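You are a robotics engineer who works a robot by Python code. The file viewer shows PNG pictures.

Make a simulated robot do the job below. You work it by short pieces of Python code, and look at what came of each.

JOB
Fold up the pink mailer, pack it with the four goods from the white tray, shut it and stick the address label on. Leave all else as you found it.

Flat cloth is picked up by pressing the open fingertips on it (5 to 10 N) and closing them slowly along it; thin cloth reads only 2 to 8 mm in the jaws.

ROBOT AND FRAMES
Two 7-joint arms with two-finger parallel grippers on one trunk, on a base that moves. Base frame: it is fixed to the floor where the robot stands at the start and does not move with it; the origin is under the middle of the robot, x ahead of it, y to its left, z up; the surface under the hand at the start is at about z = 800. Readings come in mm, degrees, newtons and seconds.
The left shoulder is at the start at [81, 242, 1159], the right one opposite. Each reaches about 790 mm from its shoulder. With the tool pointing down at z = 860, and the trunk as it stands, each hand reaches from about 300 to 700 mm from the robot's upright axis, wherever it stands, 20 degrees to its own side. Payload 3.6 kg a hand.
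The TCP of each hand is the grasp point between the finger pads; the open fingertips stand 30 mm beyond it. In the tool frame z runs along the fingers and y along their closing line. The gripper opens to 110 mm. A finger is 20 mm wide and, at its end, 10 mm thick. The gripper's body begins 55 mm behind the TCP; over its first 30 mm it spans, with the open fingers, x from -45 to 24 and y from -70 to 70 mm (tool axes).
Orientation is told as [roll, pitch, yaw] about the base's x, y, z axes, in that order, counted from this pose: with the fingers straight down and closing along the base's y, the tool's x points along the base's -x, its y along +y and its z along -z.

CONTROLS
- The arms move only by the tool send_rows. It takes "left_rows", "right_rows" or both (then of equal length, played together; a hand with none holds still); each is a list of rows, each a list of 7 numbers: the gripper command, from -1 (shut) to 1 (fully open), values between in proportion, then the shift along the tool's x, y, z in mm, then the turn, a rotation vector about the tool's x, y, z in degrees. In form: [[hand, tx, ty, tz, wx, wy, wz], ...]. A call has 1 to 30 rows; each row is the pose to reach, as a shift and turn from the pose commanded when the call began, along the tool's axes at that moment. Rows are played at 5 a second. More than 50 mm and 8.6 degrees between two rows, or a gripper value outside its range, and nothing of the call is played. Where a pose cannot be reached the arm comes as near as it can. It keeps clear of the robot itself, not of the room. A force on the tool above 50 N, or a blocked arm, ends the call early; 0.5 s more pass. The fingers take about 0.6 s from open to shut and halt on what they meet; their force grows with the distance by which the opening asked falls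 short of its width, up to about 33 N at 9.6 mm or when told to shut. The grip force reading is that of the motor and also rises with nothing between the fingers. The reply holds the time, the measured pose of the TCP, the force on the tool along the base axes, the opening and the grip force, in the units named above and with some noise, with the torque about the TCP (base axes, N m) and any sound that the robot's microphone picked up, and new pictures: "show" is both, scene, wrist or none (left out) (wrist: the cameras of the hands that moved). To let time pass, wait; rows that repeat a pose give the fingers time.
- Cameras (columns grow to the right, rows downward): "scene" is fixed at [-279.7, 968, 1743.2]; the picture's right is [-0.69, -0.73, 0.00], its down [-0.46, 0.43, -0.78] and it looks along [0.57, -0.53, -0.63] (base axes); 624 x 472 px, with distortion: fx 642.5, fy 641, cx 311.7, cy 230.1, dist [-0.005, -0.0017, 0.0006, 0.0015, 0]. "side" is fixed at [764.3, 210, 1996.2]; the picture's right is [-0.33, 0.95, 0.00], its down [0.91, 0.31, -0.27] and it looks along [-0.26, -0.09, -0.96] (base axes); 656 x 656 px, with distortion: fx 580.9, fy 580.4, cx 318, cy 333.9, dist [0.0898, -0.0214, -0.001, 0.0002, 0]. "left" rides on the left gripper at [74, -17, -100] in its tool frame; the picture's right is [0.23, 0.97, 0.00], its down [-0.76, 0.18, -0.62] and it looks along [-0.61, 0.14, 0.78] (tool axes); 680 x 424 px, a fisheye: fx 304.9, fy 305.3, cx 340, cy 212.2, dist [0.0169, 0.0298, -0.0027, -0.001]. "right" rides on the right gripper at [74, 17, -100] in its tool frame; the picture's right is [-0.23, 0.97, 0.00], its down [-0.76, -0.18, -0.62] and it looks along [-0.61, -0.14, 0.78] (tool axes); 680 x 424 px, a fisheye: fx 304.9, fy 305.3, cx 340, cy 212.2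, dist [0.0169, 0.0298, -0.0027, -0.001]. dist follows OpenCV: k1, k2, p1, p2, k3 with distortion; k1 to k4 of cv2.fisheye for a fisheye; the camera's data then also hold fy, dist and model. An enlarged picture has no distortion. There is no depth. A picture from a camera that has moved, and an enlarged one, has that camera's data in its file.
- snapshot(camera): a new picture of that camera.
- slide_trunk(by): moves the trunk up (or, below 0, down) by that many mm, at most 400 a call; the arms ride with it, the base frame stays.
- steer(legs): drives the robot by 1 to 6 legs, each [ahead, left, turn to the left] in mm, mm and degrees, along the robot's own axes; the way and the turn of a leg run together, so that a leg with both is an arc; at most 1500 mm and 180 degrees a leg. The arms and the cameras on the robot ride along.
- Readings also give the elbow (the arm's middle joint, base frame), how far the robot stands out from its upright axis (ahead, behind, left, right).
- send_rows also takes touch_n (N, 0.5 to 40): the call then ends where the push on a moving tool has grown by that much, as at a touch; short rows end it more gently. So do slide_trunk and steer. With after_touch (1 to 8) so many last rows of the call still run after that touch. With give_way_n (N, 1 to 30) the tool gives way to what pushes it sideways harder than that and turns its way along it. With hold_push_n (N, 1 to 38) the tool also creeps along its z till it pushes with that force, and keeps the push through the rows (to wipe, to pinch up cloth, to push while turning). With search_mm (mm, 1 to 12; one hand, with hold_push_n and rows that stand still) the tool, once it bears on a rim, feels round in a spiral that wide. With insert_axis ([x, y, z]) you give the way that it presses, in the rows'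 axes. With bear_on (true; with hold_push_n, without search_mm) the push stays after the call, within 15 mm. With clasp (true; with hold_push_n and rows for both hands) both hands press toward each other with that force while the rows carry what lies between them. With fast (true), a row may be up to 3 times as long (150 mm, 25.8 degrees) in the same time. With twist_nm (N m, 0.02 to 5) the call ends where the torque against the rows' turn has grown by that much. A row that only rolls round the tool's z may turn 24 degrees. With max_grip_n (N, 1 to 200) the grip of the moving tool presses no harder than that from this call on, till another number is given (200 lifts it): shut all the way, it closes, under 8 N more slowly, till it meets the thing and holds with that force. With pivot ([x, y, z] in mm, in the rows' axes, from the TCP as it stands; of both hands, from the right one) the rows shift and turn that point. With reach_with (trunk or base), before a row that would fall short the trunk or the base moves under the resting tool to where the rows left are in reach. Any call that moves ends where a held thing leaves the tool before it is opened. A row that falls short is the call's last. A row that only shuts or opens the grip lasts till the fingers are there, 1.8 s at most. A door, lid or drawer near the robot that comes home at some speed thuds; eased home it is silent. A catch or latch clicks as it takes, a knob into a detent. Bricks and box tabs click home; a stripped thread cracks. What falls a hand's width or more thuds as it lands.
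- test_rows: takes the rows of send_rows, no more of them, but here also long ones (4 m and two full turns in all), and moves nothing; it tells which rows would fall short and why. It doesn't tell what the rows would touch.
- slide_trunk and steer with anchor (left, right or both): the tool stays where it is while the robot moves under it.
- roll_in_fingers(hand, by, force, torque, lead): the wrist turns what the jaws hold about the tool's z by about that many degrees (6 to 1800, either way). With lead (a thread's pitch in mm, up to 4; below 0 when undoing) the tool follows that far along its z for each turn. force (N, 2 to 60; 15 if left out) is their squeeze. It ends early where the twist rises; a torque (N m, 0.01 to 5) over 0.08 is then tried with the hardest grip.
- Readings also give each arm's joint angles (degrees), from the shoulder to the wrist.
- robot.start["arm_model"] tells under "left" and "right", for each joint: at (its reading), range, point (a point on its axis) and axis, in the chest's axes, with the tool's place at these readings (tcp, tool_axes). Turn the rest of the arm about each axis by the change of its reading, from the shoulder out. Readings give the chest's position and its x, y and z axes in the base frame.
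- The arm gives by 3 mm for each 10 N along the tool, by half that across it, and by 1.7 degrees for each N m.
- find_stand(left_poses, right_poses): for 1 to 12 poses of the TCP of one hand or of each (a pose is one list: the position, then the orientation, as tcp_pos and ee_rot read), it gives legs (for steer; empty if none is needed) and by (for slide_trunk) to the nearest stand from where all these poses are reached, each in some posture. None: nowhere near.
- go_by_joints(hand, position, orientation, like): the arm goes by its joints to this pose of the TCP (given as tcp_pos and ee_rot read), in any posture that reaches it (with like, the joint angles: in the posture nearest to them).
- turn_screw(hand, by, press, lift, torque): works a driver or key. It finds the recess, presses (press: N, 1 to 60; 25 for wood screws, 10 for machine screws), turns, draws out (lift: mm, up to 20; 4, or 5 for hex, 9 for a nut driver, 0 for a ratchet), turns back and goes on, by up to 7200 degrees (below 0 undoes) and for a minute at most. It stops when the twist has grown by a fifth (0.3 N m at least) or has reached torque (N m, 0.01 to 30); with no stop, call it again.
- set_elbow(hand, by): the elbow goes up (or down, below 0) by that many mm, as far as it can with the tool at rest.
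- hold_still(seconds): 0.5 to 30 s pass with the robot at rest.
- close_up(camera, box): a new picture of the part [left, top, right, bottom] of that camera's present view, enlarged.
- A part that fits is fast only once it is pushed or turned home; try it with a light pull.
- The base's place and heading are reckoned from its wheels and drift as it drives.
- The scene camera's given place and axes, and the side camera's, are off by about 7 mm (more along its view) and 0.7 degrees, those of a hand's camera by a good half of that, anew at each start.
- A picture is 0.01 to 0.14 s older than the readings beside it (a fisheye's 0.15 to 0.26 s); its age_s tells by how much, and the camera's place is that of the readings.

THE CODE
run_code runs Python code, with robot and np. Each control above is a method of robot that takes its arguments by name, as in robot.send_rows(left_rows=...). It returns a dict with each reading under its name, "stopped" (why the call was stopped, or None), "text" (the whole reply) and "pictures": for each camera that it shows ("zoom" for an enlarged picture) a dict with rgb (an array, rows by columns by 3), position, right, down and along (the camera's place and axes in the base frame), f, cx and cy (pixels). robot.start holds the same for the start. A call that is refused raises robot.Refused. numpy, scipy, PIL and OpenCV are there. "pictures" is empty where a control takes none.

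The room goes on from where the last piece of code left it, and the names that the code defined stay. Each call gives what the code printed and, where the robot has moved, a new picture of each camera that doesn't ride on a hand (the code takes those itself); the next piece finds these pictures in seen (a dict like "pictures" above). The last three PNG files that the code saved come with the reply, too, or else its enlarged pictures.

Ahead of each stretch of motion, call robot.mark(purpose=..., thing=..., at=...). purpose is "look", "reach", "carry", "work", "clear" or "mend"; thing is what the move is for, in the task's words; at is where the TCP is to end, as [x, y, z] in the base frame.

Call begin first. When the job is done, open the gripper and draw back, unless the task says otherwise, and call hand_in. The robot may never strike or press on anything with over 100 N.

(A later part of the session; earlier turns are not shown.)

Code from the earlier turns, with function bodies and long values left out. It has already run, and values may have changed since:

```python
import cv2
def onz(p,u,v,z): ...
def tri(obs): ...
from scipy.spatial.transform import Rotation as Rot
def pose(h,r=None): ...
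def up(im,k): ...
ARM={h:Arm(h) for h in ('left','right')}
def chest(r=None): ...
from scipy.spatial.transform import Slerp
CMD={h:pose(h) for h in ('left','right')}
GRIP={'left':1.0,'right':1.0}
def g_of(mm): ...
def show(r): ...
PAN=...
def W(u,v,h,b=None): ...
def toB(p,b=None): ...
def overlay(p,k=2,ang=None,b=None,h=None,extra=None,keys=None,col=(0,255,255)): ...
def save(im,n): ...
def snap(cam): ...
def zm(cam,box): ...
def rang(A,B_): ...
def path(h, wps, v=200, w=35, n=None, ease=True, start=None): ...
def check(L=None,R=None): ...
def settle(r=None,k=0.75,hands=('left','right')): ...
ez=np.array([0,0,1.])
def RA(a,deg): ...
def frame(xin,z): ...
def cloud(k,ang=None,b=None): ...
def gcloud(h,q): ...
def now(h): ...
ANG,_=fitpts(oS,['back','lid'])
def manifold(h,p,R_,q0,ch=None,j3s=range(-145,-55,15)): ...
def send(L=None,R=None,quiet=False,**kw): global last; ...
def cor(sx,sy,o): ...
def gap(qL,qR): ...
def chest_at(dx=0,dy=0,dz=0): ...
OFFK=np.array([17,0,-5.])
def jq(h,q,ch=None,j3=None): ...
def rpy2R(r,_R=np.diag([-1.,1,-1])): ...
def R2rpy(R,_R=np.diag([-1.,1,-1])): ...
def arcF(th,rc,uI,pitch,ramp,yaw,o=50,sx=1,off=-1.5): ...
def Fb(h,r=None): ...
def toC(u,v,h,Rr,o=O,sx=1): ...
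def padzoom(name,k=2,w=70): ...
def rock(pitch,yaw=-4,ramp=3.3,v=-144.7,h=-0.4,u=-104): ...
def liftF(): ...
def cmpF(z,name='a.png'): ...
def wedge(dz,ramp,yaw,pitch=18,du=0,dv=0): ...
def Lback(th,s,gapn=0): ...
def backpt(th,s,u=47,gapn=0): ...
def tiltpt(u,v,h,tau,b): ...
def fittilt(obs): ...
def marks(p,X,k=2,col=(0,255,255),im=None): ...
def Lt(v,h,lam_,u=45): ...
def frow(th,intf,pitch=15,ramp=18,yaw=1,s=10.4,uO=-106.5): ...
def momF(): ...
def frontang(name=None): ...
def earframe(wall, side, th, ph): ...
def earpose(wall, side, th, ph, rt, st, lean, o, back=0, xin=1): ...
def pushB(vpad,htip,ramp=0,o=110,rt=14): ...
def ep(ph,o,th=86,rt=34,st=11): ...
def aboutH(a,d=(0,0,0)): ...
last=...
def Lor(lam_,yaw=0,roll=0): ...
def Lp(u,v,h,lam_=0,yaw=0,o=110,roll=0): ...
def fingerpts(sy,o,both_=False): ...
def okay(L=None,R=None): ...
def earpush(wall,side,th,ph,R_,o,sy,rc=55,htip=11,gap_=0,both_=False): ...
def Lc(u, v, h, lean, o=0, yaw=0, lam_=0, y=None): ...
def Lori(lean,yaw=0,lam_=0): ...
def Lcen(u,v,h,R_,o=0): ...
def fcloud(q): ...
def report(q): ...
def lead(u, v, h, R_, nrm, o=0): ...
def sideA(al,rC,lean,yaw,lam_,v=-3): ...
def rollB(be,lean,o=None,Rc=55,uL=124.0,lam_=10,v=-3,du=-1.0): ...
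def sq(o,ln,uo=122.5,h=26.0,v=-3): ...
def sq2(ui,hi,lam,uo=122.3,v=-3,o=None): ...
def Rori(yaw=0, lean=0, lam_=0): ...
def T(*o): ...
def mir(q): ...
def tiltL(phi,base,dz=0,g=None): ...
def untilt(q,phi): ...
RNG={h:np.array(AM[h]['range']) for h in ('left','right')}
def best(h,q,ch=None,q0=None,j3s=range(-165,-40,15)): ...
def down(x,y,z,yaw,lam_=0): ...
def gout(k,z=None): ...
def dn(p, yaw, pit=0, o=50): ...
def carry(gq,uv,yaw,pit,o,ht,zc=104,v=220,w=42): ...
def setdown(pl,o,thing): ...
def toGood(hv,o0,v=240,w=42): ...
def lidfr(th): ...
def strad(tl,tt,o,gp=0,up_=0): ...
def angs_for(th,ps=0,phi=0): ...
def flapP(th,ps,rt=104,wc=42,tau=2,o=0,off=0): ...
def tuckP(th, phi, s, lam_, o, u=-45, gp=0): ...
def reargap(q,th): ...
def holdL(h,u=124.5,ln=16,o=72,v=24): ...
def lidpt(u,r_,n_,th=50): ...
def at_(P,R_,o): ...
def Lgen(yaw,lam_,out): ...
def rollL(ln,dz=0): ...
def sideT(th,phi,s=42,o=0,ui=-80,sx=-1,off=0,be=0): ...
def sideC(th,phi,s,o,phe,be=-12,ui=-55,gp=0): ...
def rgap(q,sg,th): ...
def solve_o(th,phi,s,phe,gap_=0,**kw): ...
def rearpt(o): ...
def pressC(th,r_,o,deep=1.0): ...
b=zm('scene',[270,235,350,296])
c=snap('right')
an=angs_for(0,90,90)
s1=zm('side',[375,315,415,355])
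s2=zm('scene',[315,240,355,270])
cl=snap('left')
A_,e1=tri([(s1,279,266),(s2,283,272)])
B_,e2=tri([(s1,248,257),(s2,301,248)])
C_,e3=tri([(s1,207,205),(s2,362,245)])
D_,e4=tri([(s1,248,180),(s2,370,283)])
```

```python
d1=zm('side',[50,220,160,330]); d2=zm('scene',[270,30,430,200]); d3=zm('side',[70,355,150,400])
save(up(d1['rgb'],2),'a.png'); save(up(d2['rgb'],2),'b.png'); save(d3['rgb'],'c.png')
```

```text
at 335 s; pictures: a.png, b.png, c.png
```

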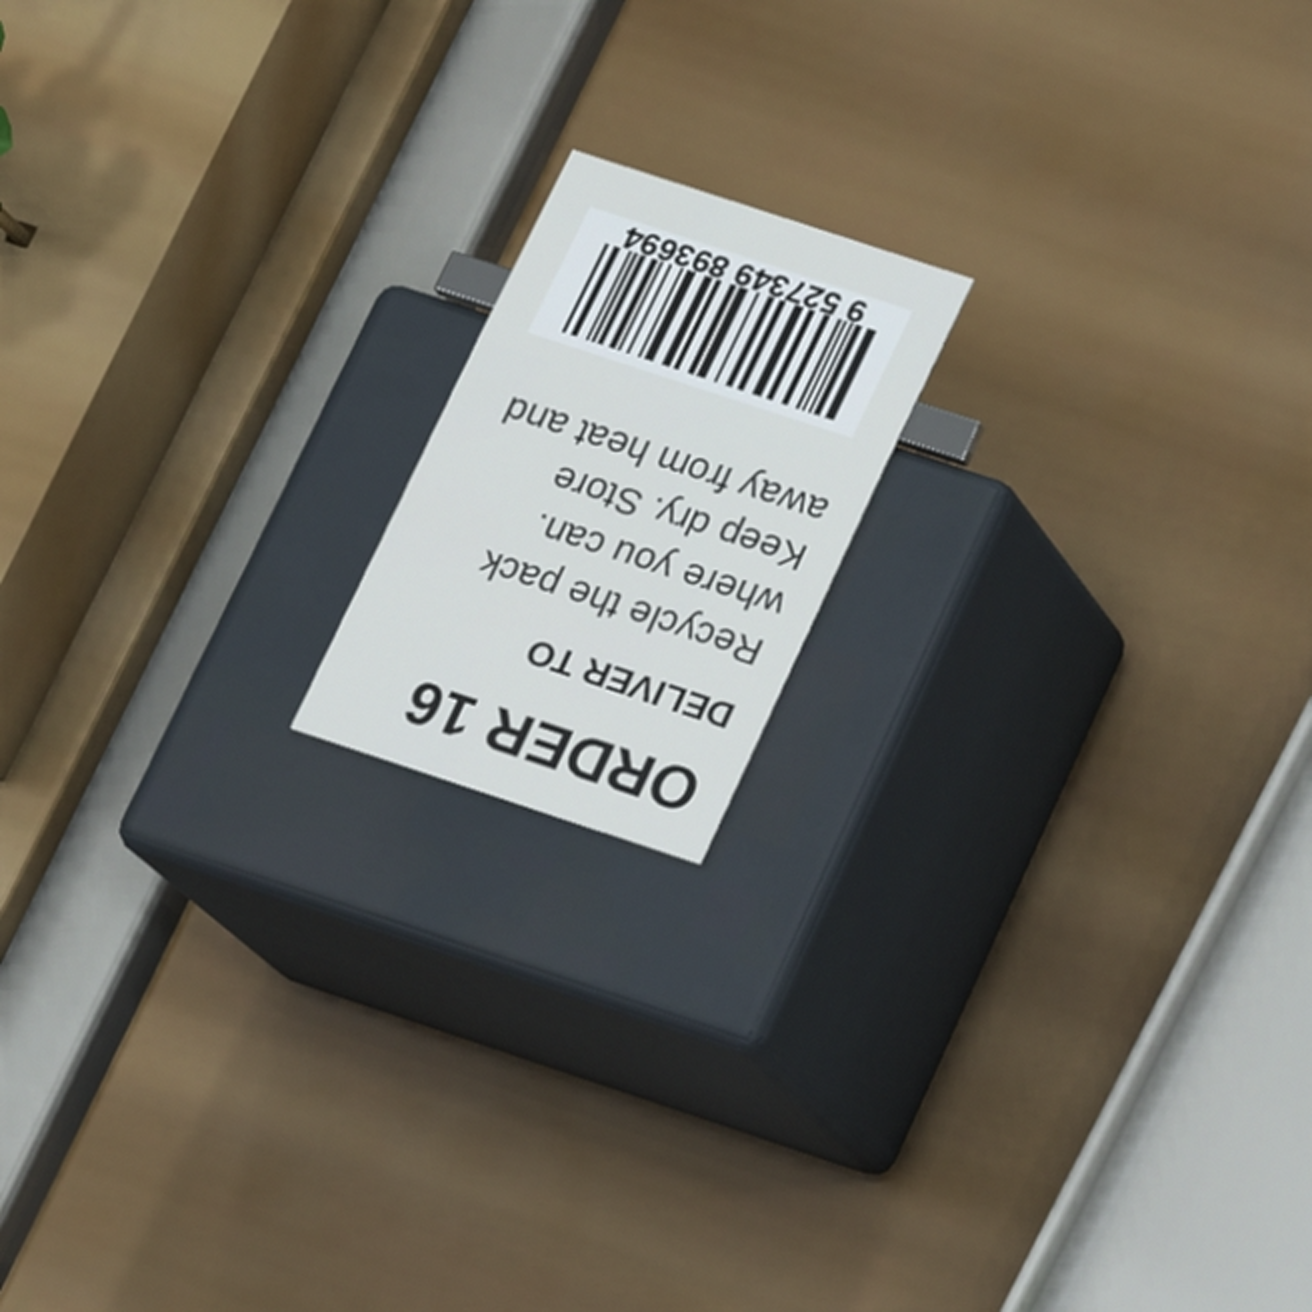

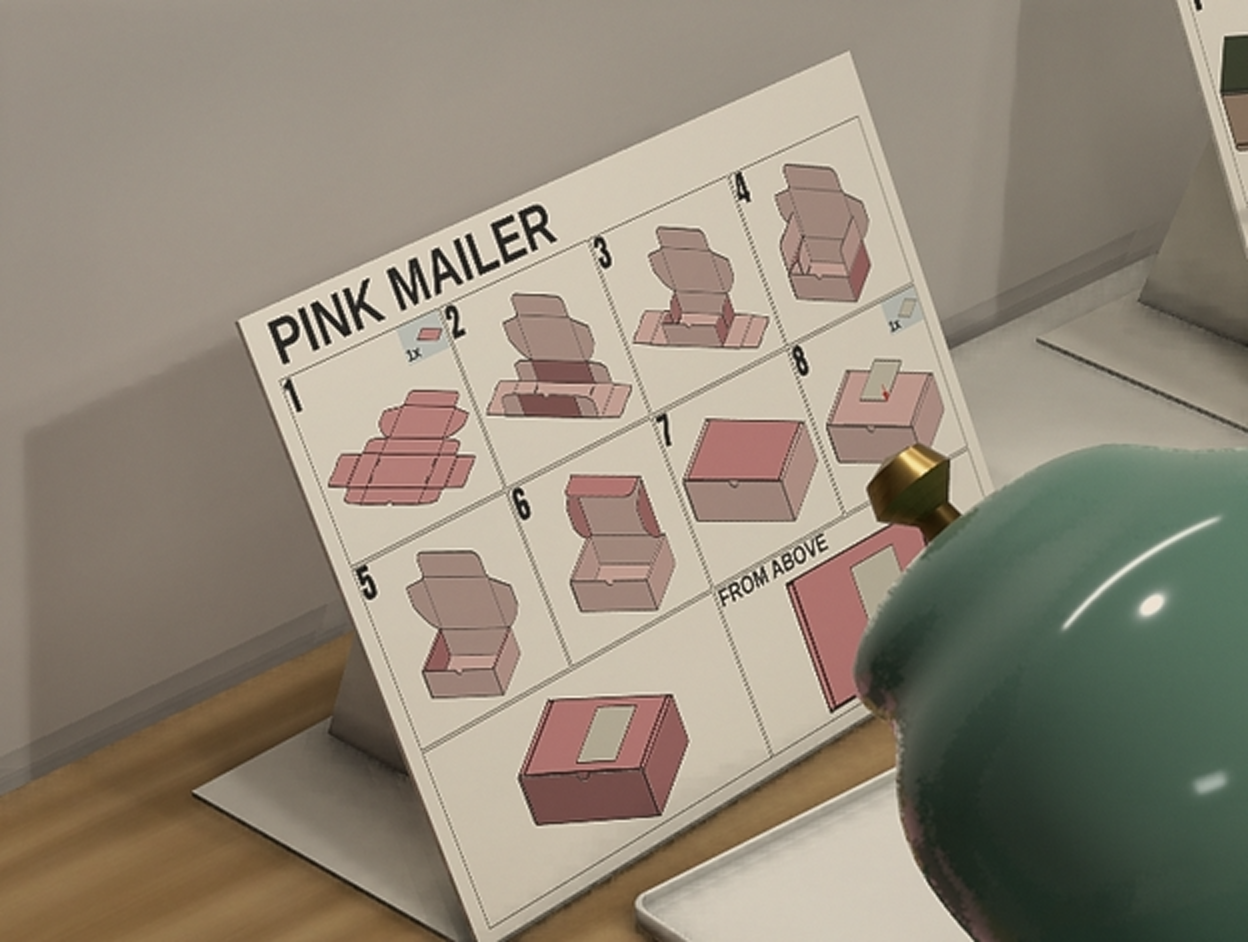

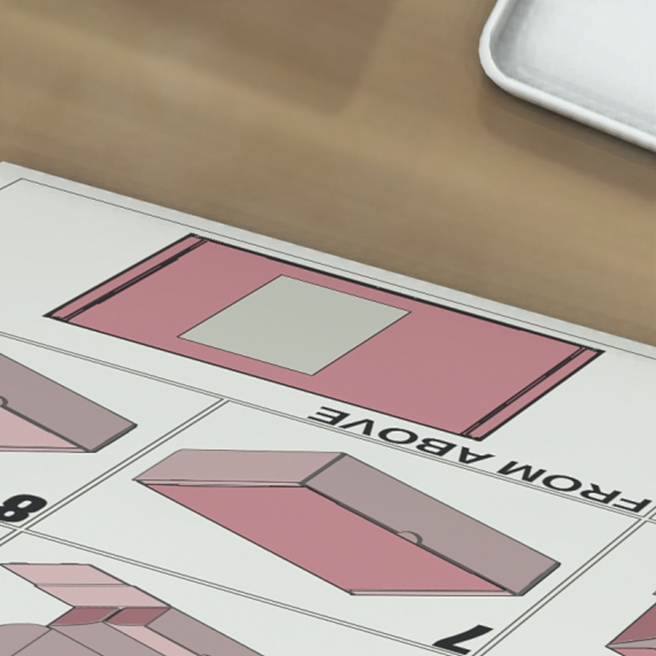

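```python
src=np.float32([[481,440],[43,316],[191,233],[603,352]]); dst=np.float32([[122,78],[-122,78],[-122,-80],[122,-80]])
Hc=cv2.getPerspectiveTransform(src,dst)
lb=cv2.perspectiveTransform(np.float32([[[281,275],[411,312],[314,375],[178,337]]]),Hc)[0]; print(lb.round(1), lb.mean(0))
# dispenser: top corners and bottom corners in d1 (2x picture)
def px(u,v): return ((u+0.5)/2-0.5,(v+0.5)/2-0.5)
for nm,(t_,b_) in {'far-left':((762,1047),(884,1176)),'near-left':((1007,483),(1126,647)),'far-right':((118,836),(290,982))}.items():
    Bt=onz(d1,*px(*b_),800)
    for z in (880,890,900,910): print(nm,z,(onz(d1,*px(*t_),z)-Bt).round(1))
    print(Bt.round(1))
LC=[(573,150),(974,279),(702,864),(290,727)]
for z in (880,890,900): 
    Q=np.array([onz(d1,*px(*c),z) for c in LC]); print(z,Q.round(1).tolist(),np.linalg.norm(Q-np.roll(Q,1,0),axis=1).round(1))
```

```text
[[-58.9 -58.8]
 [ 16.9 -59.4]
 [ 17.1  56.4]
 [-58.6  57.1]] [-20.863464   -1.1677389]
far-left 880 [ 0.7  5.2 80. ]
far-left 890 [ 2.6  9.6 90. ]
far-left 900 [  4.6  14.  100. ]
far-left 910 [  6.6  18.5 110. ]
[ 540.  -280.8  800. ]
near-left 880 [ 0.9  2.4 80. ]
near-left 890 [ 3.8  6.8 90. ]
near-left 900 [  6.8  11.3 100. ]
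near-left 910 [  9.7  15.7 110. ]
[ 433.5 -279.6  800. ]
far-right 880 [ 0.4  2.9 80. ]
far-right 890 [ 2.4  8.4 90. ]
far-right 900 [  4.4  13.9 100. ]
far-right 910 [  6.4  19.4 110. ]
[ 540.5 -395.9  800. ]
880 [[401.3, -372.8, 880.0], [401.4, -297.6, 880.0], [514.2, -298.3, 880.0], [513.9, -374.0, 880.0]] [112.6  75.2 112.8  75.7]
890 [[404.5, -367.5, 890.0], [404.6, -293.0, 890.0], [516.4, -293.6, 890.0], [516.1, -368.7, 890.0]] [111.6  74.5 111.8  75. ]
900 [[407.8, -362.2, 900.0], [407.9, -288.4, 900.0], [518.6, -289.0, 900.0], [518.3, -363.3, 900.0]] [110.6  73.8 110.8  74.4]
at 335 s; pictures: none, as the robot has not moved
```

```python
an=angs_for(0,90,90)
for k in ['lid','tuck','flL','flR','front','back','inL']:
    c=toB(cloud(k,an,None)); print(k,c.min(0).round(1),c.max(0).round(1))
print({k:v for k,v in last.items() if k not in ('text','pictures')})
```

```text
lid [-110.   -73.    76.5] [110.   77.2  76.5]
tuck [-105.   -73.     8.5] [105.  -73.   76.5]
flL [110.  -65.5  11. ] [110.   74.5  76.5]
flR [-110.   -65.5   11. ] [-110.    74.5   76.5]
front [-117.5  -78.4    1.5] [117.5 -76.3  76.5]
back [-117.5   76.3    1.5] [117.5  77.2  76.5]
inL [114.  -73.5   1.5] [114.   73.5  77. ]
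{'stopped': None, 'clock': 334.6, 'left_tcp_pos': [528.0, 485.2, 908.6], 'left_ee_rot': [0.2, -1.7, -95.8], 'left_ft_force': [0.0, 0.4, 17.1], 'left_ft_torque': [-0.14, 0.16, 0.09], 'left_opening': 71.8, 'left_grasp_force': 0.2, 'left_joint angles': [127.2, 25.7, -122.0, 87.4, -90.1, 81.7, 112.3], 'left_elbow': [310.9, 690.5, 1190.7], 'right_tcp_pos': [413.8, 289.5, 869.4], 'right_ee_rot': [66.0, 63.6, -32.9], 'right_ft_force': [1.8, -1.0, 3.2], 'right_ft_torque': [0.11, -0.17, -0.11], 'right_opening': 100.9, 'right_grasp_force': 1.1, 'right_joint angles': [52.7, 50.0, -62.7, 116.7, -69.6, 25.8, -94.7], 'right_elbow': [188.9, -126.9, 923.4], "right joints allow a turn about the tool's z of": [360.0, -80.0], 'trunk travel left (down, up)': [-208.0, 555.0], 'robot x, y, heading': [-66.5, 334.2, 0.1], 'stands out': [653.0, 325.0, 432.0, 537.0], 'chest position': [42.7, 334.8, 1094.7], 'chest axes': [[0.9651, 0.0042, -0.2619], [-0.0042, 1.0, 0.0005], [0.2619, 0.0006, 0.9651]], 'stops so far': '1, the hardest at 68 N'}
at 335 s; pictures: none, as the robot has not moved
```

```python
def Rl(yaw,al,side=1):
    # tool along heading yaw, al degrees down, closing line in the upright plane; side=+1: camera to the left
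    z_=RA(ez,yaw)@np.array([np.cos(np.radians(al)),0,-np.sin(np.radians(al))]); lf=RA(ez,yaw)@np.array([0,1.,0])
    return frame(side*lf,z_)
LZ=875.; LE=np.array([399.6,-337.8,LZ])
for side in (1,-1):
  for yw in (0,20):
    qa=at_(LE+[19,0,0],Rl(yw,10,side),10); qb=at_(W(-21,-39,100),Rl(yw-5.9,15,side),0)
    for nm,q in (('label',qa),('box',qb)):
        print(side,yw,nm,q[0].round(0),best('right',q,j3s=range(-140,141,20)))
        print('   ',check(None,[q]))
```

```text
1 0 label [ 389. -338.  880.] (np.float64(44.54336733080335), array([  68.,  102., -100.,   83., -103.,  -47.,  -48.]), array([   5., -218., 1110.]))
    every row is in reach
1 0 box [424. 349. 908.] (np.float64(20.189468549395656), array([  56.,    5.,  -80.,  119.,   22., -144., -144.]), array([252.,  97., 863.]))
    every row is in reach
1 20 label [ 391. -348.  880.] (np.float64(27.0), array([  89.,   92., -120.,   56., -123.,  -76.,  -13.]), array([  48., -220., 1074.]))
    right hand would fall short: row 1 (row 1: joint 7 at its end (1 is at the shoulder); short by 117.0 mm and 14.0 degrees; another posture of the arm reaches the last pose; with reach_with the robot looks for a place from which the rows are in reach)
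1 20 box [424. 339. 908.] (np.float64(13.810612654686821), array([  82.,   19., -100.,  130.,   30., -122., -136.]), array([317.,  19., 971.]))
    every row is in reach
-1 0 label [ 389. -338.  880.] (np.float64(50.547752863503206), array([  10.,   33.,   60.,   83., -113.,   74.,    8.]), array([  38., -100.,  844.]))
    every row is in reach
-1 0 box [424. 349. 908.] (np.float64(20.209389764650837), array([  56.,    5.,  -80.,  119.,   22., -144.,   36.]), array([252.,  97., 863.]))
    every row is in reach
-1 20 label [ 391. -348.  880.] (np.float64(54.023366256757484), array([ 46.,  92., -80.,  56.,  17.,  78., -58.]), array([  53., -220., 1079.]))
    every row is in reach
-1 20 box [424. 339. 908.] (np.float64(13.82023630439221), array([ 35.,  11., -60., 130.,  -3., -95., -16.]), array([161.,  61., 805.]))
    every row is in reach
at 335 s; pictures: scene, side
```

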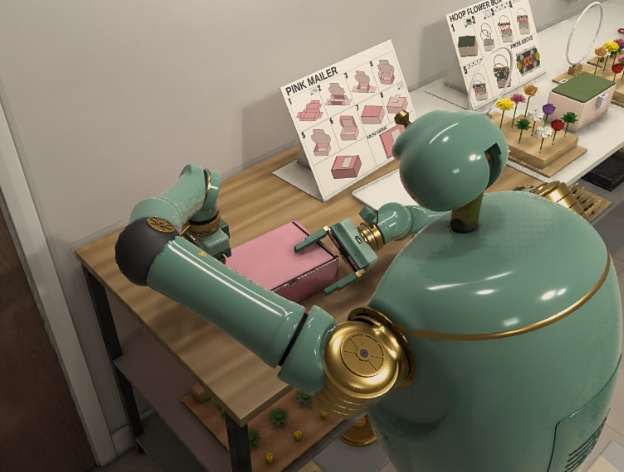

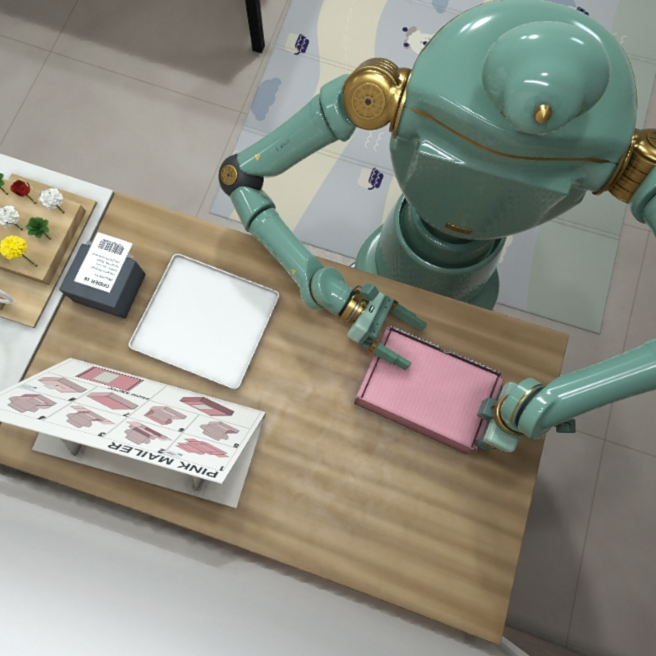

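```python
p0,R0_=CMD['right']; g=GRIP['right']
rows=[(p0-ez*d,R0_,g) for d in (2,4,5.5,5.5,5.5)]
robot.mark(purpose='work',thing='pink mailer lid',at=list(map(float,rows[-1][0])))
if okay(None,rows):
    r=send(None,rows); print(Fb('left'),Fb('right'))
s1=zm('side',[375,315,415,355]); s2=zm('scene',[315,240,355,270])
```

```text
t=335.7 stopped=None
 left: [527.9, 485.2, 908.6] rot [0.2, -1.7, -95.8] F [1.4, -0.6, 16.6] T [-0.11, 0.18, 0.09] open 71.8 gf 0.0 dcmd [2.1, -1.5, 10.4]
 right: [414.9, 289.1, 867.8] rot [67.1, 63.2, -31.8] F [0.1, -1.1, 8.6] T [0.23, -0.53, 0.02] open 100.8 gf 2.1 dcmd [0.8, 0.6, 3.8]
  | left_mean force: [1.26, -0.41, 16.86]
  | right_mean force: [0.34, -0.78, 9.17]
  | right joints allow a turn about the tool's z of: [360.0, -70.0]
  | stops so far: 1, the hardest at 68 N
[-0.5  1.5 16.6] [-1.1  0.2  8.6]
at 336 s; pictures: scene, side, 747_zoom.png, 748_zoom.png
```

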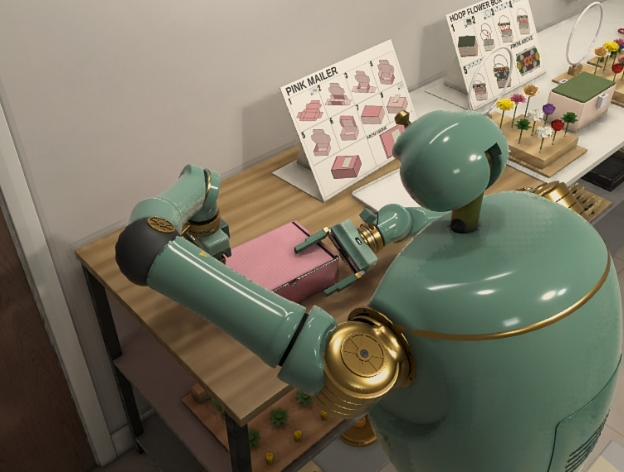

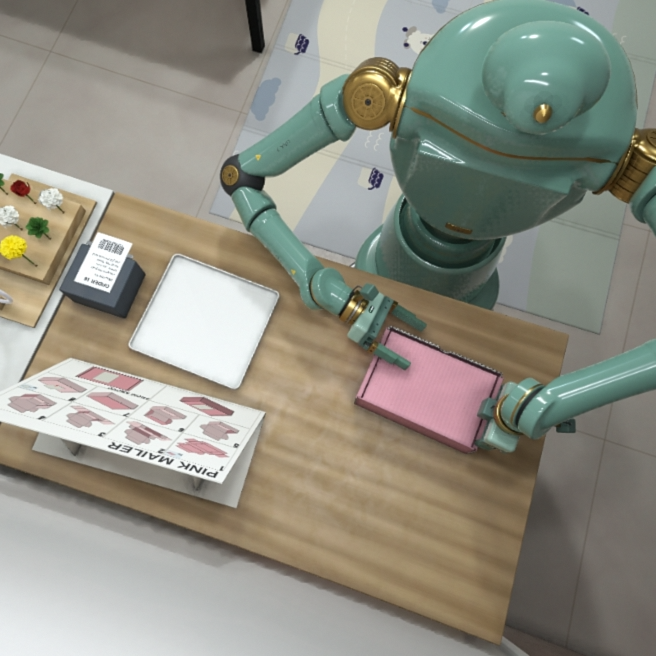

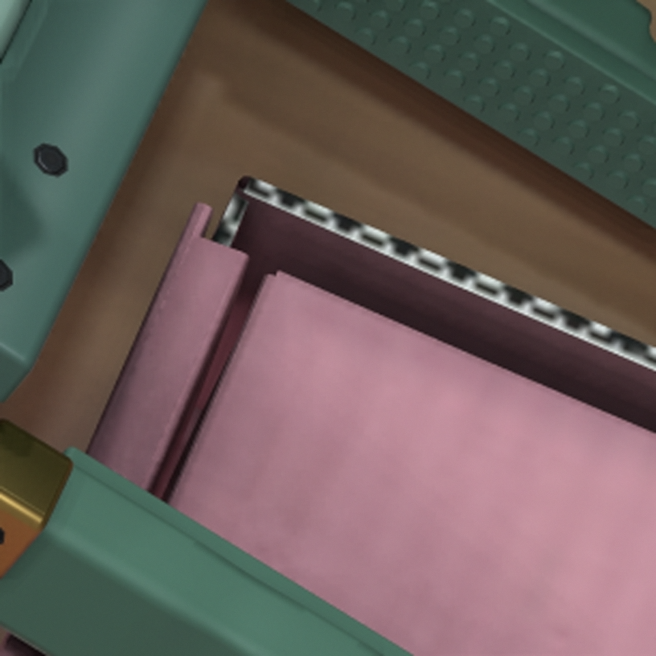

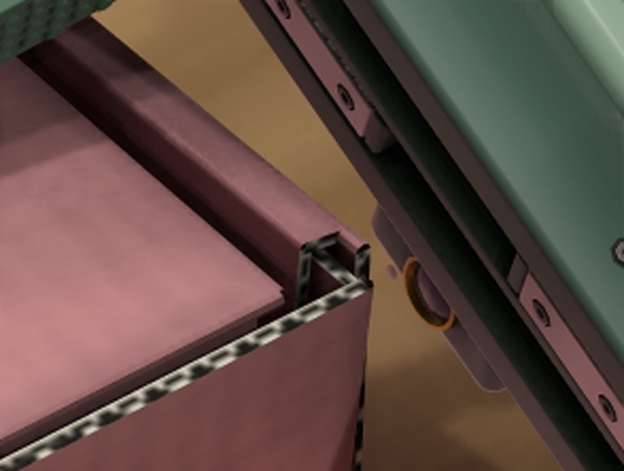

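```python
p0,R0_=CMD['right']; g=GRIP['right']
rows=[(p0+ez*d,R0_,g) for d in (4,9,16,26,34,38)]
robot.mark(purpose='clear',thing='pink mailer lid',at=list(map(float,rows[-1][0])))
if okay(None,rows):
    r=send(None,rows); print(Fb('left'),Fb('right'))
s1=zm('side',[375,315,415,355]); s2=zm('scene',[315,240,355,270]); b=zm('scene',[190,185,380,328])
```

```text
t=337.2 stopped=None
 left: [527.9, 485.2, 908.6] rot [0.2, -1.7, -95.9] F [0.7, -0.5, 17.4] T [-0.14, 0.19, 0.08] open 71.8 gf 0.1 dcmd [2.1, -1.5, 10.4]
 right: [414.2, 288.1, 901.7] rot [64.9, 63.9, -33.6] F [1.0, 1.2, -0.3] T [0.02, 0.0, -0.01] open 100.3 gf 0.0 dcmd [0.1, -0.4, -0.3]
  | right joints allow a turn about the tool's z of: [360.0, -80.0]
  | stops so far: 1, the hardest at 68 N
[-0.4  0.7 17.4] [ 1.3  0.9 -0.3]
at 337 s; pictures: scene, side, 752_zoom.png, 753_zoom.png, 754_zoom.png
```

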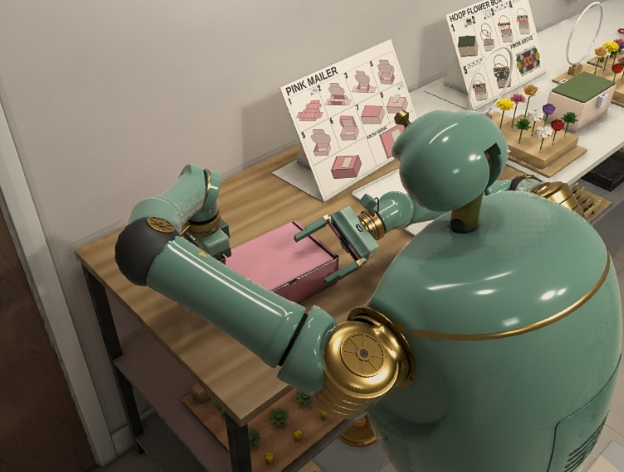

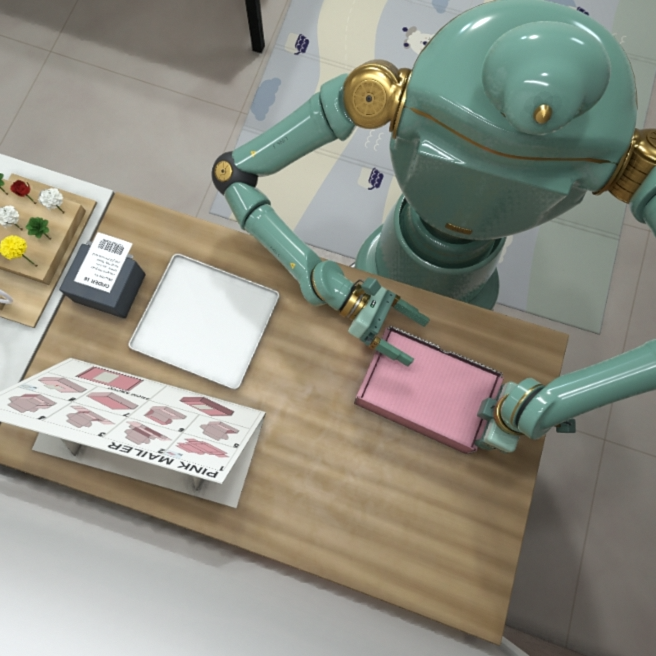

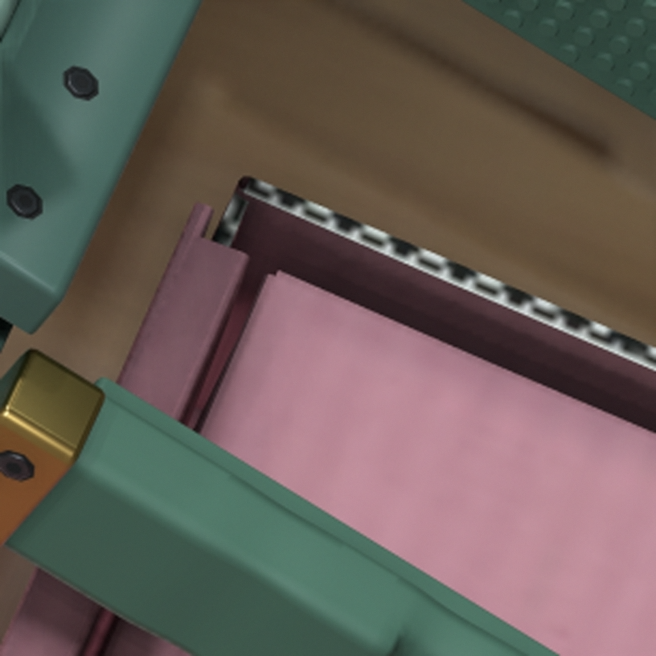

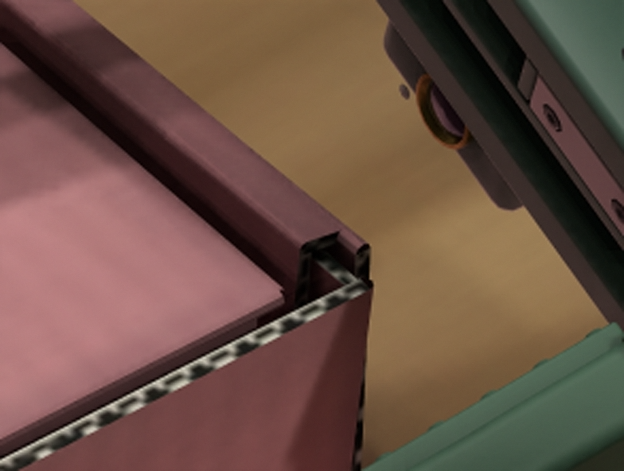

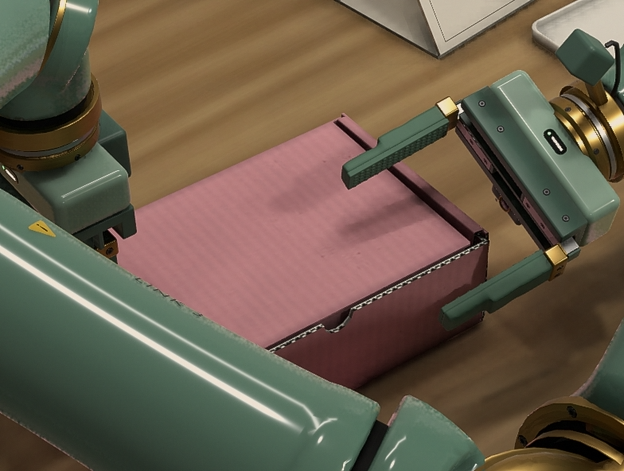

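```python
def simq(h,rows,q0,ch):
    c,Rc=ch; A=ARM[h]; q=np.array(q0,float); out=[]
    for p,R_,g in rows:
        pl=Rc.T@(np.array(p)-OFFK-c); Rl_=Rc.T@R_
        for it in range(30):
            x,Rx,P,ax=A.fk(q); e=np.r_[(pl-x)/300,Rot.from_matrix(Rl_@Rx.T).as_rotvec()]
            if np.linalg.norm(e)<1e-4: break
            J=np.zeros((6,7))
            for j in range(7):
                dq=q.copy(); dq[j]+=0.05; x2,R2,_,_=A.fk(dq); J[:,j]=np.r_[(x2-x)/300,Rot.from_matrix(R2@Rx.T).as_rotvec()]/np.radians(0.05)
            st=J.T@np.linalg.solve(J@J.T+1e-3*np.eye(6),e); st*=min(1,0.1/np.abs(st).max()); q=q+np.degrees(st)
        P=A.fk(q)[2]; out.append((q.copy(),c+Rc@P[3],c+Rc@P[5],np.linalg.norm(e)))
    return out
sd=snap('side'); print('leg',onz(sd,258,50,0).round(0))
c,Rc=chest()
for dx,dy in ((0,0),(-70,-100),(-100,-150),(-120,-100),(-130,0)):
    ch=(c+[dx,dy,0],Rc)
    for side in (1,-1):
        st=(CMD['right'][0]+[dx,dy,0],CMD['right'][1],0)
        qa=at_(LE+[19,0,0],Rl(0,10,side),10); qa0=at_(LE+[-40,0,8],Rl(0,10,side),10); qb=at_(W(-21,-39,100),Rl(-5.9,15,side),0)
        r1=path('right',[(qa0[0],qa0[1],0),(qa[0],qa[1],0)],start=st); r2=path('right',[(qa[0]+[-30,0,40],qa[1],0),(qb[0]+[0,-100,50],qb[1],0),qb],start=qa)
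        o1=simq('right',r1,last['right_joint angles'],ch); o2=simq('right',r2,o1[-1][0],ch)
        mg=min(np.minimum(o[0]-RNG['right'][:,0],RNG['right'][:,1]-o[0]).min() for o in o1+o2)
        print(dx,dy,side,'mg',round(mg),'err',round(max(o[3] for o in o1+o2),3),'| label',o1[-1][0].round(0),o1[-1][1].round(0),'| box',o2[-1][0].round(0),o2[-1][1].round(0),o2[-1][2].round(0))
```

```text
leg [-822. -556.    0.]
0 0 1 mg -279 err 0.0 | label [  63.  102.  -97.   83.   54.   49. -254.] [   9. -218. 1114.] | box [  67.    6.  -88.  119.   86.  159. -439.] [289.  92. 903.] [224. 368. 962.]
0 0 -1 mg -16 err 0.0 | label [-72.  73.  54.  83.  33.  36. -58.] [ -27. -212. 1070.] | box [  30.   -5.  -61.  119.  -20. -109.   -7.] [137. 146. 798.] [224. 368. 962.]
-70 -100 1 mg -246 err 0.0 | label [  83.   98. -105.  100.   85.   31. -283.] [ -47. -319. 1090.] | box [  77.  -10.  -90.   88.  120.  132. -408.] [238.  79. 955.] [224. 368. 962.]
-70 -100 -1 mg 1 err 0.0 | label [-33.  68.  31. 100.  50.   6. -72.] [ -90. -301. 1002.] | box [ 39. -22. -56.  88. -27. -96.  -6.] [100. 134. 844.] [224. 368. 962.]
-100 -150 1 mg -229 err 0.0 | label [  94.   94. -114.  105.  106.   31. -306.] [ -54. -370. 1078.] | box [  84.  -20.  -94.   69.  137.  118. -394.] [203.  81. 992.] [224. 368. 962.]
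-100 -150 -1 mg -9 err 0.0 | label [-12.  58.  20. 105.  47. -11. -72.] [-104. -325.  936.] | box [ 44. -32. -51.  69. -34. -88.  -2.] [ 82. 128. 883.] [224. 368. 962.]
-120 -100 1 mg -237 err 0.0 | label [  74.   90.  -94.   92.   88.   27. -282.] [ -57. -319. 1076.] | box [  78.  -11.  -87.   79.  130.  117. -400.] [191.  80. 963.] [224. 368. 962.]
-120 -100 -1 mg -1 err 0.0 | label [-11.  72.  11.  92.  54.   4. -74.] [ -92. -304.  995.] | box [ 44. -24. -50.  79. -28. -88.  -7.] [ 75. 140. 863.] [224. 368. 962.]
-130 0 1 mg -244 err 0.0 | label [  50.   83.  -64.   64.   35.   32. -231.] [ -42. -213. 1048.] | box [  68.    6.  -76.   98.  123.  113. -410.] [168.  88. 914.] [224. 368. 962.]
-130 0 -1 mg 10 err 0.0 | label [-56. 102.  21.  64.  63.  45. -67.] [  -7. -209. 1092.] | box [ 50.  -2. -56.  98.  -6. -99.  -1.] [106. 128. 850.] [224. 368. 962.]
at 337 s; pictures: none, as the robot has not moved
```

```python
settle(hands=('right',))
Rg=Rl(0,10,-1); Rb=Rl(-5.9,15,-1)
qa=at_(LE+[19,0,0],Rg,24); qa0=at_(LE+[-45,0,6],Rg,30); qb=at_(W(-21,-39,100),Rb,0)
p0,Rn,_=CMD['right']+(0,)
mid=Slerp([0,1],Rot.from_matrix([Rn,Rg]))
print('turn',rang(Rn,Rg))
for s in (0.25,0.5,0.75): M=mid(s).as_matrix(); print(s,M[:,0].round(2),M[:,2].round(2))
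r1=path('right',[(p0+[0,-70,45],mid(0.12).as_matrix(),g_of(85)),([380,-60,960],mid(0.6).as_matrix(),g_of(50)),([325,-290,915],mid(0.97).as_matrix(),g_of(30)),qa0],v=260,w=40)
r1b=path('right',[qa],start=qa0)
r2=path('right',[(qa[0]+[-30,0,40],Rg,-1),(qb[0]+[0,-100,50],Rb,-1),qb,(qb[0]-Rb[:,2]*35,Rb,-1)],start=qa,v=260)
print(len(r1),check(None,r1)); print(check(None,r1+r1b)); print(check(None,r1+r1b+r2))
for o in simq('right',r1,last['right_joint angles'],chest())[::2]: print(o[0].round(0),o[1].round(0),o[2].round(0))
for qq,el,wr,cst in manifold('right',qa[0]-OFFK,Rg,[46,92,-80,70,17,60,-58],None,range(-140,141,20)): print(qq.round(0),el.round(0),round(cst,6))
```

```text
turn 142.31169505885367
0.25 [-0.01 -0.1   0.99] [0.46 0.88 0.1 ]
0.5 [ 0.21 -0.53  0.82] [0.75 0.63 0.21]
0.75 [ 0.22 -0.87  0.44] [0.95 0.29 0.11]
20 every row is in reach
every row is in reach
right hand would fall short: row 22, 23, 24, 25, 26, 27, 28, 29, 30 (row 22: joint 4 at its end (1 is at the shoulder); short by 12.0 mm and 0.0 degrees; the last pose is in reach with the trunk moved by 50.0 mm; with reach_with the robot looks for a place from which the rows are in reach)
[ 56.  53. -61. 120. -68.  26. -87.] [ 189. -141.  947.] [359.  94. 946.]
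[ 40.  61. -43. 124. -49.  26. -93.] [ 134. -171.  952.] [338.  35. 958.]
[  15.   64.  -19.  125.  -30.   28. -103.] [  72. -183.  947.] [310. -19. 942.]
[  -8.   62.    4.  125.  -19.   31. -104.] [  13. -183.  946.] [277. -65. 930.]
[-24.  57.  22. 125. -12.  33. -98.] [ -37. -175.  949.] [ 243. -106.  925.]
[-36.  53.  34. 124.  -5.  33. -88.] [ -77. -166.  960.] [ 210. -144.  927.]
[-46.  50.  45. 121.   1.  31. -78.] [-107. -161.  981.] [ 178. -181.  933.]
[-55.  49.  53. 117.   7.  30. -67.] [-129. -157. 1009.] [ 145. -219.  939.]
[-65.  51.  59. 109.  12.  30. -55.] [-131. -165. 1041.] [ 123. -264.  944.]
[-70.  58.  58.  93.  15.  35. -47.] [ -99. -186. 1061.] [ 121. -324.  932.]
[ 143.  117. -140.   81.  -12.   31.  -25.] [ -43. -193.  995.] 0.000658
[  98.  105. -120.   83.   40.   39.  -63.] [ -18. -214. 1083.] 0.0
[  68.  103. -100.   83.   52.   47.  -73.] [   6. -217. 1111.] 0.0
[ 40. 103. -80.  83.  59.  55. -78.] [  28. -217. 1130.] 0.0
[ 10. 105. -60.  83.  66.  64. -83.] [  59. -214. 1148.] 0.0
[-37. 117. -40.  81.  79.  91. -90.] [ 152. -192. 1153.] 0.000665
[-38. 102. -20.  68.  65.  76. -81.] [ 102. -213. 1104.] 0.011242
[-38.  90.   0.  63.  46.  62. -70.] [  59. -218. 1068.] 0.015869
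[-38.  78.  20.  68.  26.  47. -57.] [  13. -214. 1035.] 0.011231
[-37.  63.  40.  81. -12.  31. -25.] [ -43. -193.  995.] 0.000657
[-82.  75.  60.  83.  40.  39. -63.] [ -18. -214. 1083.] 0.0
[  40.   24.   80.   83. -159.  112.  -17.] [164. -58. 847.] 0.0
[  68.   24.  100.   83. -211.  141.  -56.] [258. -58. 925.] 0.0
[  98.   34.  120.   83.   35.  217. -158.] [ 283.  -99. 1049.] 0.0
[143.  63. 140.  81.  79.  91. -90.] [ 152. -192. 1153.] 0.000667
at 337 s; pictures: scene, side
```

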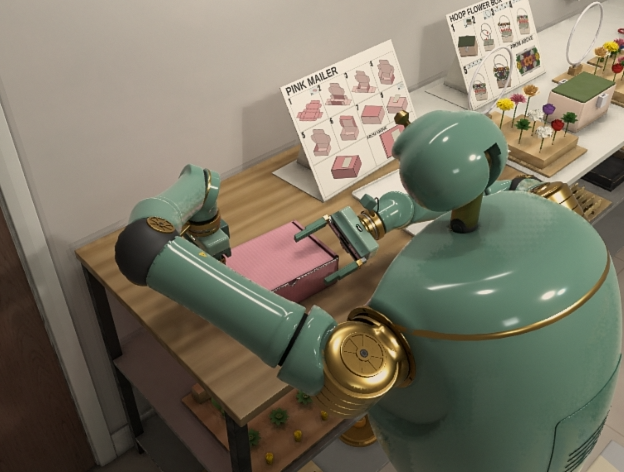

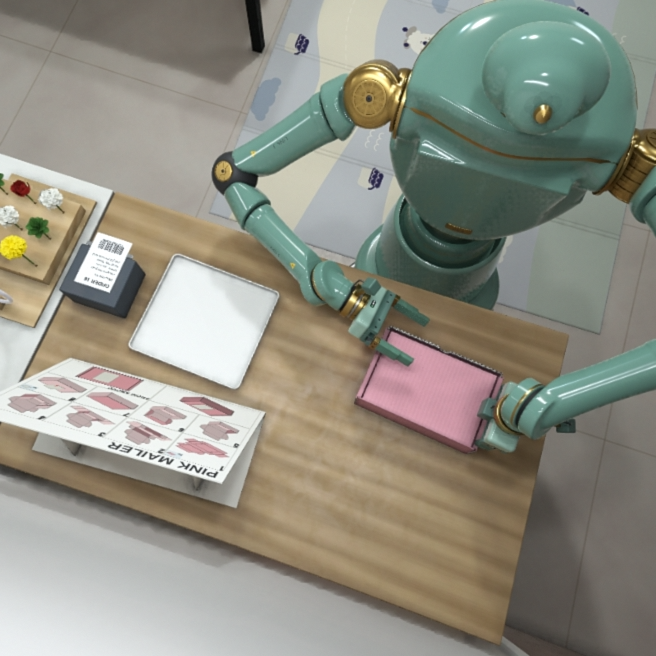

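```python
f1=zm('side',[0,150,130,280]); save(up(f1['rgb'],2),'a.png')
for z in (800,830,900,950): print(z,[onz(sd,u,v,z).round(0).tolist() for u,v in ((52,198),(38,227),(95,202),(113,192))])
G=gcloud('right',qa); print(G.min(0).round(0),G.max(0).round(0))
for xm,zm_ in ((450,930),(470,930),(470,960)):
    r2=path('right',[(qa[0]+[-25,5,45],Rg,-1),([xm-40,-150,zm_+5],Rg,-1),([xm,40,zm_],Rg,-1),([xm-15,200,zm_+10],Rb,-1),(qb[0]+[5,-30,30],Rb,-1),qb,(qb[0]-Rb[:,2]*35,Rb,-1)],start=qa,v=260)
    print(xm,zm_,check(None,r1+r1b+r2))
```

```text
800 [[333.0, -542.0, 800.0], [407.0, -540.0, 800.0], [311.0, -451.0, 800.0], [275.0, -423.0, 800.0]]
830 [[344.0, -523.0, 830.0], [416.0, -521.0, 830.0], [322.0, -434.0, 830.0], [287.0, -407.0, 830.0]]
900 [[369.0, -478.0, 900.0], [437.0, -477.0, 900.0], [349.0, -395.0, 900.0], [316.0, -370.0, 900.0]]
950 [[387.0, -446.0, 950.0], [451.0, -445.0, 950.0], [367.0, -367.0, 950.0], [336.0, -343.0, 950.0]]
[ 155. -439.  835.] [ 422. -293.  962.]
450 930 right hand would fall short: row 30 (row 30: the arm would meet the robot's body; short by 21.0 mm and 0.0 degrees; the last pose is in reach with the trunk moved by 50.0 mm; with reach_with the robot looks for a place from which the rows are in reach)
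470 930 right hand would fall short: row 30 (row 30: the arm would meet the robot's body; short by 21.0 mm and 0.0 degrees; the last pose is in reach with the trunk moved by 50.0 mm; with reach_with the robot looks for a place from which the rows are in reach)
470 960 right hand would fall short: row 26, 27, 28, 29, 30 (row 26: joint 1, 2 at its end (1 is at the shoulder); short by 16.0 mm and 1.0 degrees; the last pose is in reach with the trunk moved by 50.0 mm; with reach_with the robot looks for a place from which the rows are in reach)
at 337 s; pictures: scene, side, a.png
```

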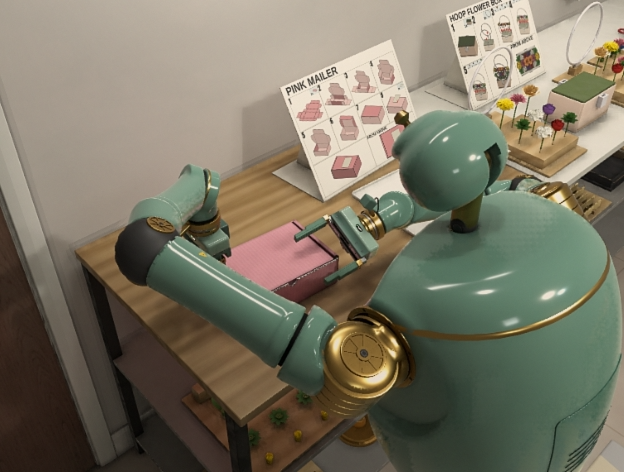

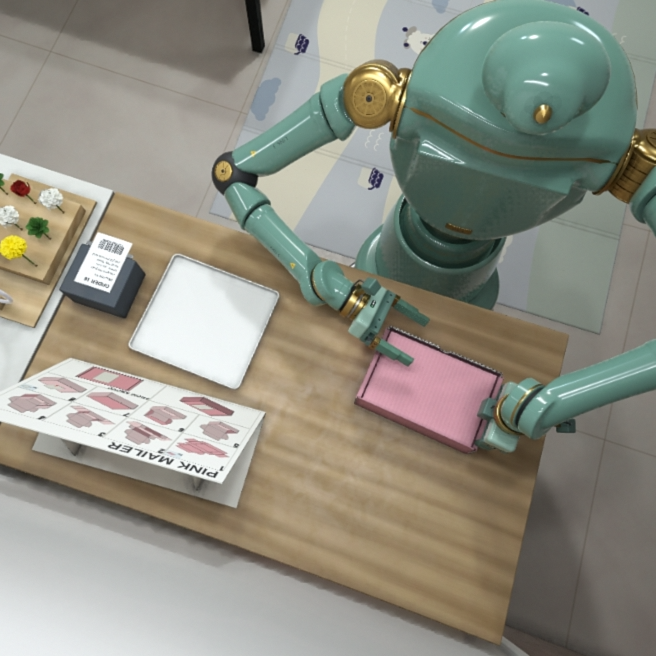

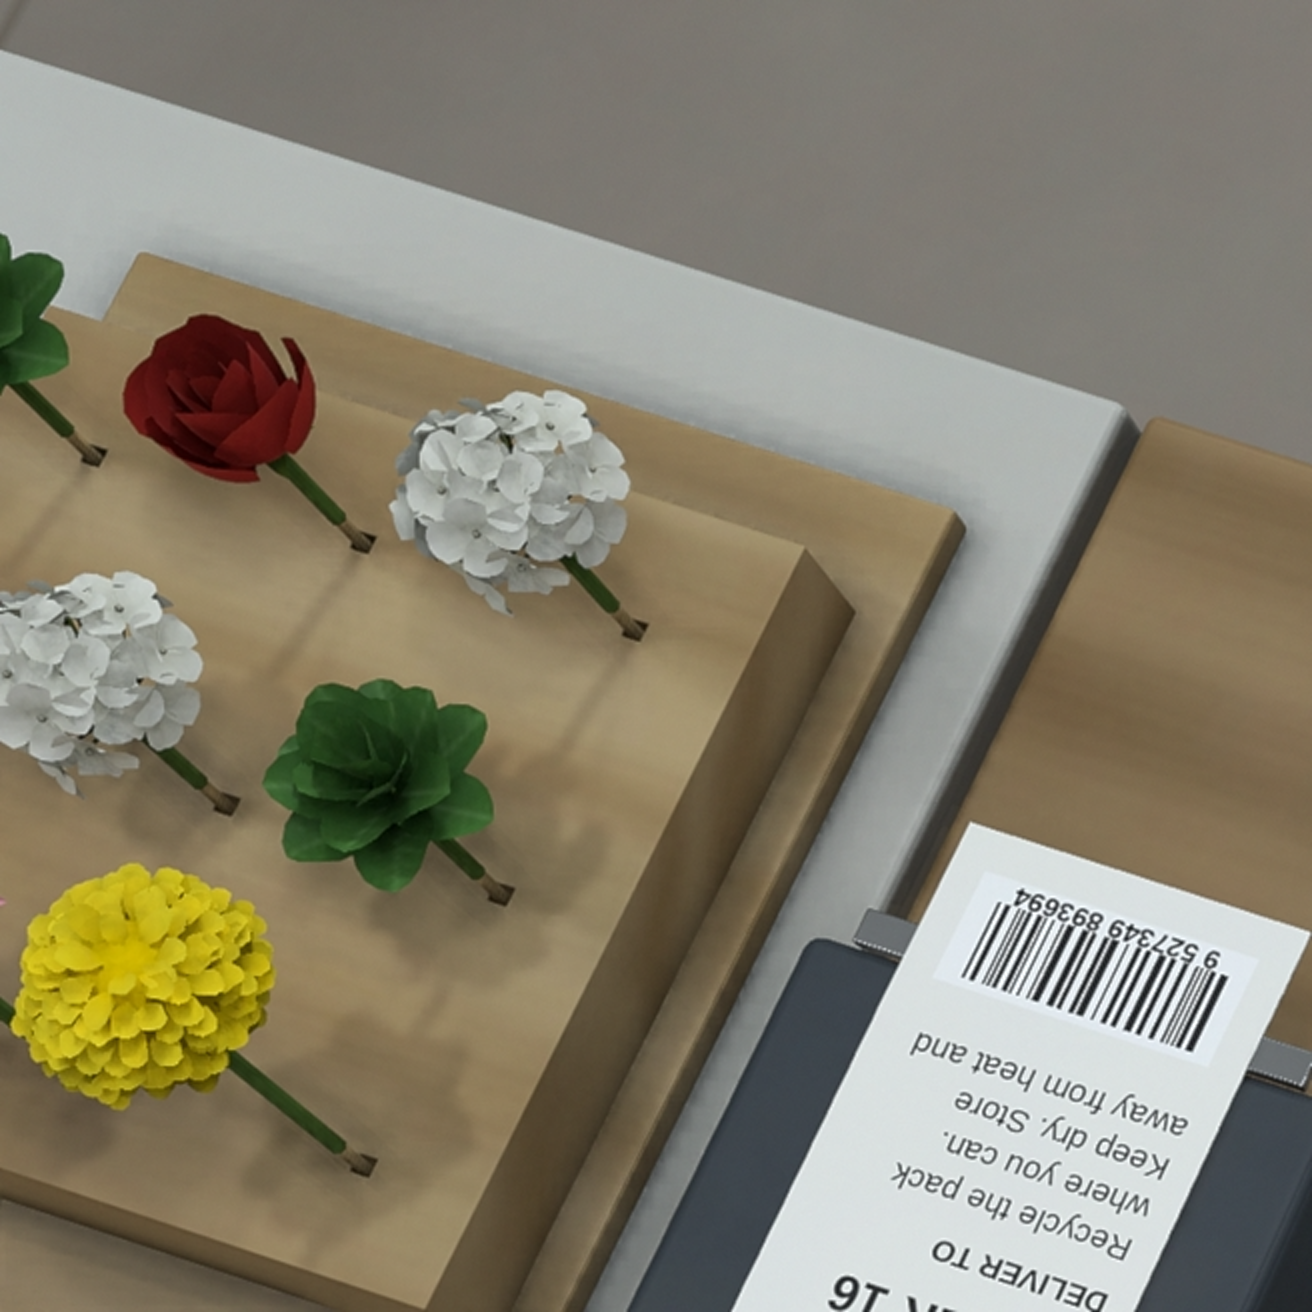

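```python
pL,RL_=CMD['left']
rowsL=[(pL+ez*d,RL_,GRIP['left']) for d in (7,16,32,52,65)]
robot.mark(purpose='clear',thing='pink mailer',at=list(map(float,rowsL[-1][0])))
if okay(rowsL,None):
    r=send(rowsL,None,quiet=True); settle()
    off={h:(CMD[h][0]-pose(h)[0]) for h in ('left','right')}
    robot.mark(purpose='reach',thing='address label',at=list(map(float,qa[0])))
    last=robot.steer(legs=[[-85,-20,0]])
    for h in ('left','right'): CMD[h]=pose(h)
    show(last); print(last['robot x, y, heading'],last['chest position'])
```

```text
t=340.4 stopped=None
 left: [443.9, 463.5, 965.3] rot [-0.1, -1.5, -96.2] F [0.4, 0.2, -0.3] T [0.0, 0.03, -0.03] open 71.9 gf 0.1 dcmd [0.0, 0.0, 0.0]
 right: [331.7, 265.6, 900.0] rot [64.8, 63.9, -33.7] F [0.3, 0.0, -1.3] T [0.01, -0.01, 0.01] open 100.3 gf 0.1 dcmd [0.0, 0.0, 0.0]
  | stops so far: 1, the hardest at 68 N
[-150.3, 316.7, 0.2] [-38.6, 314.0, 1094.0]
at 340 s; pictures: scene, side
```

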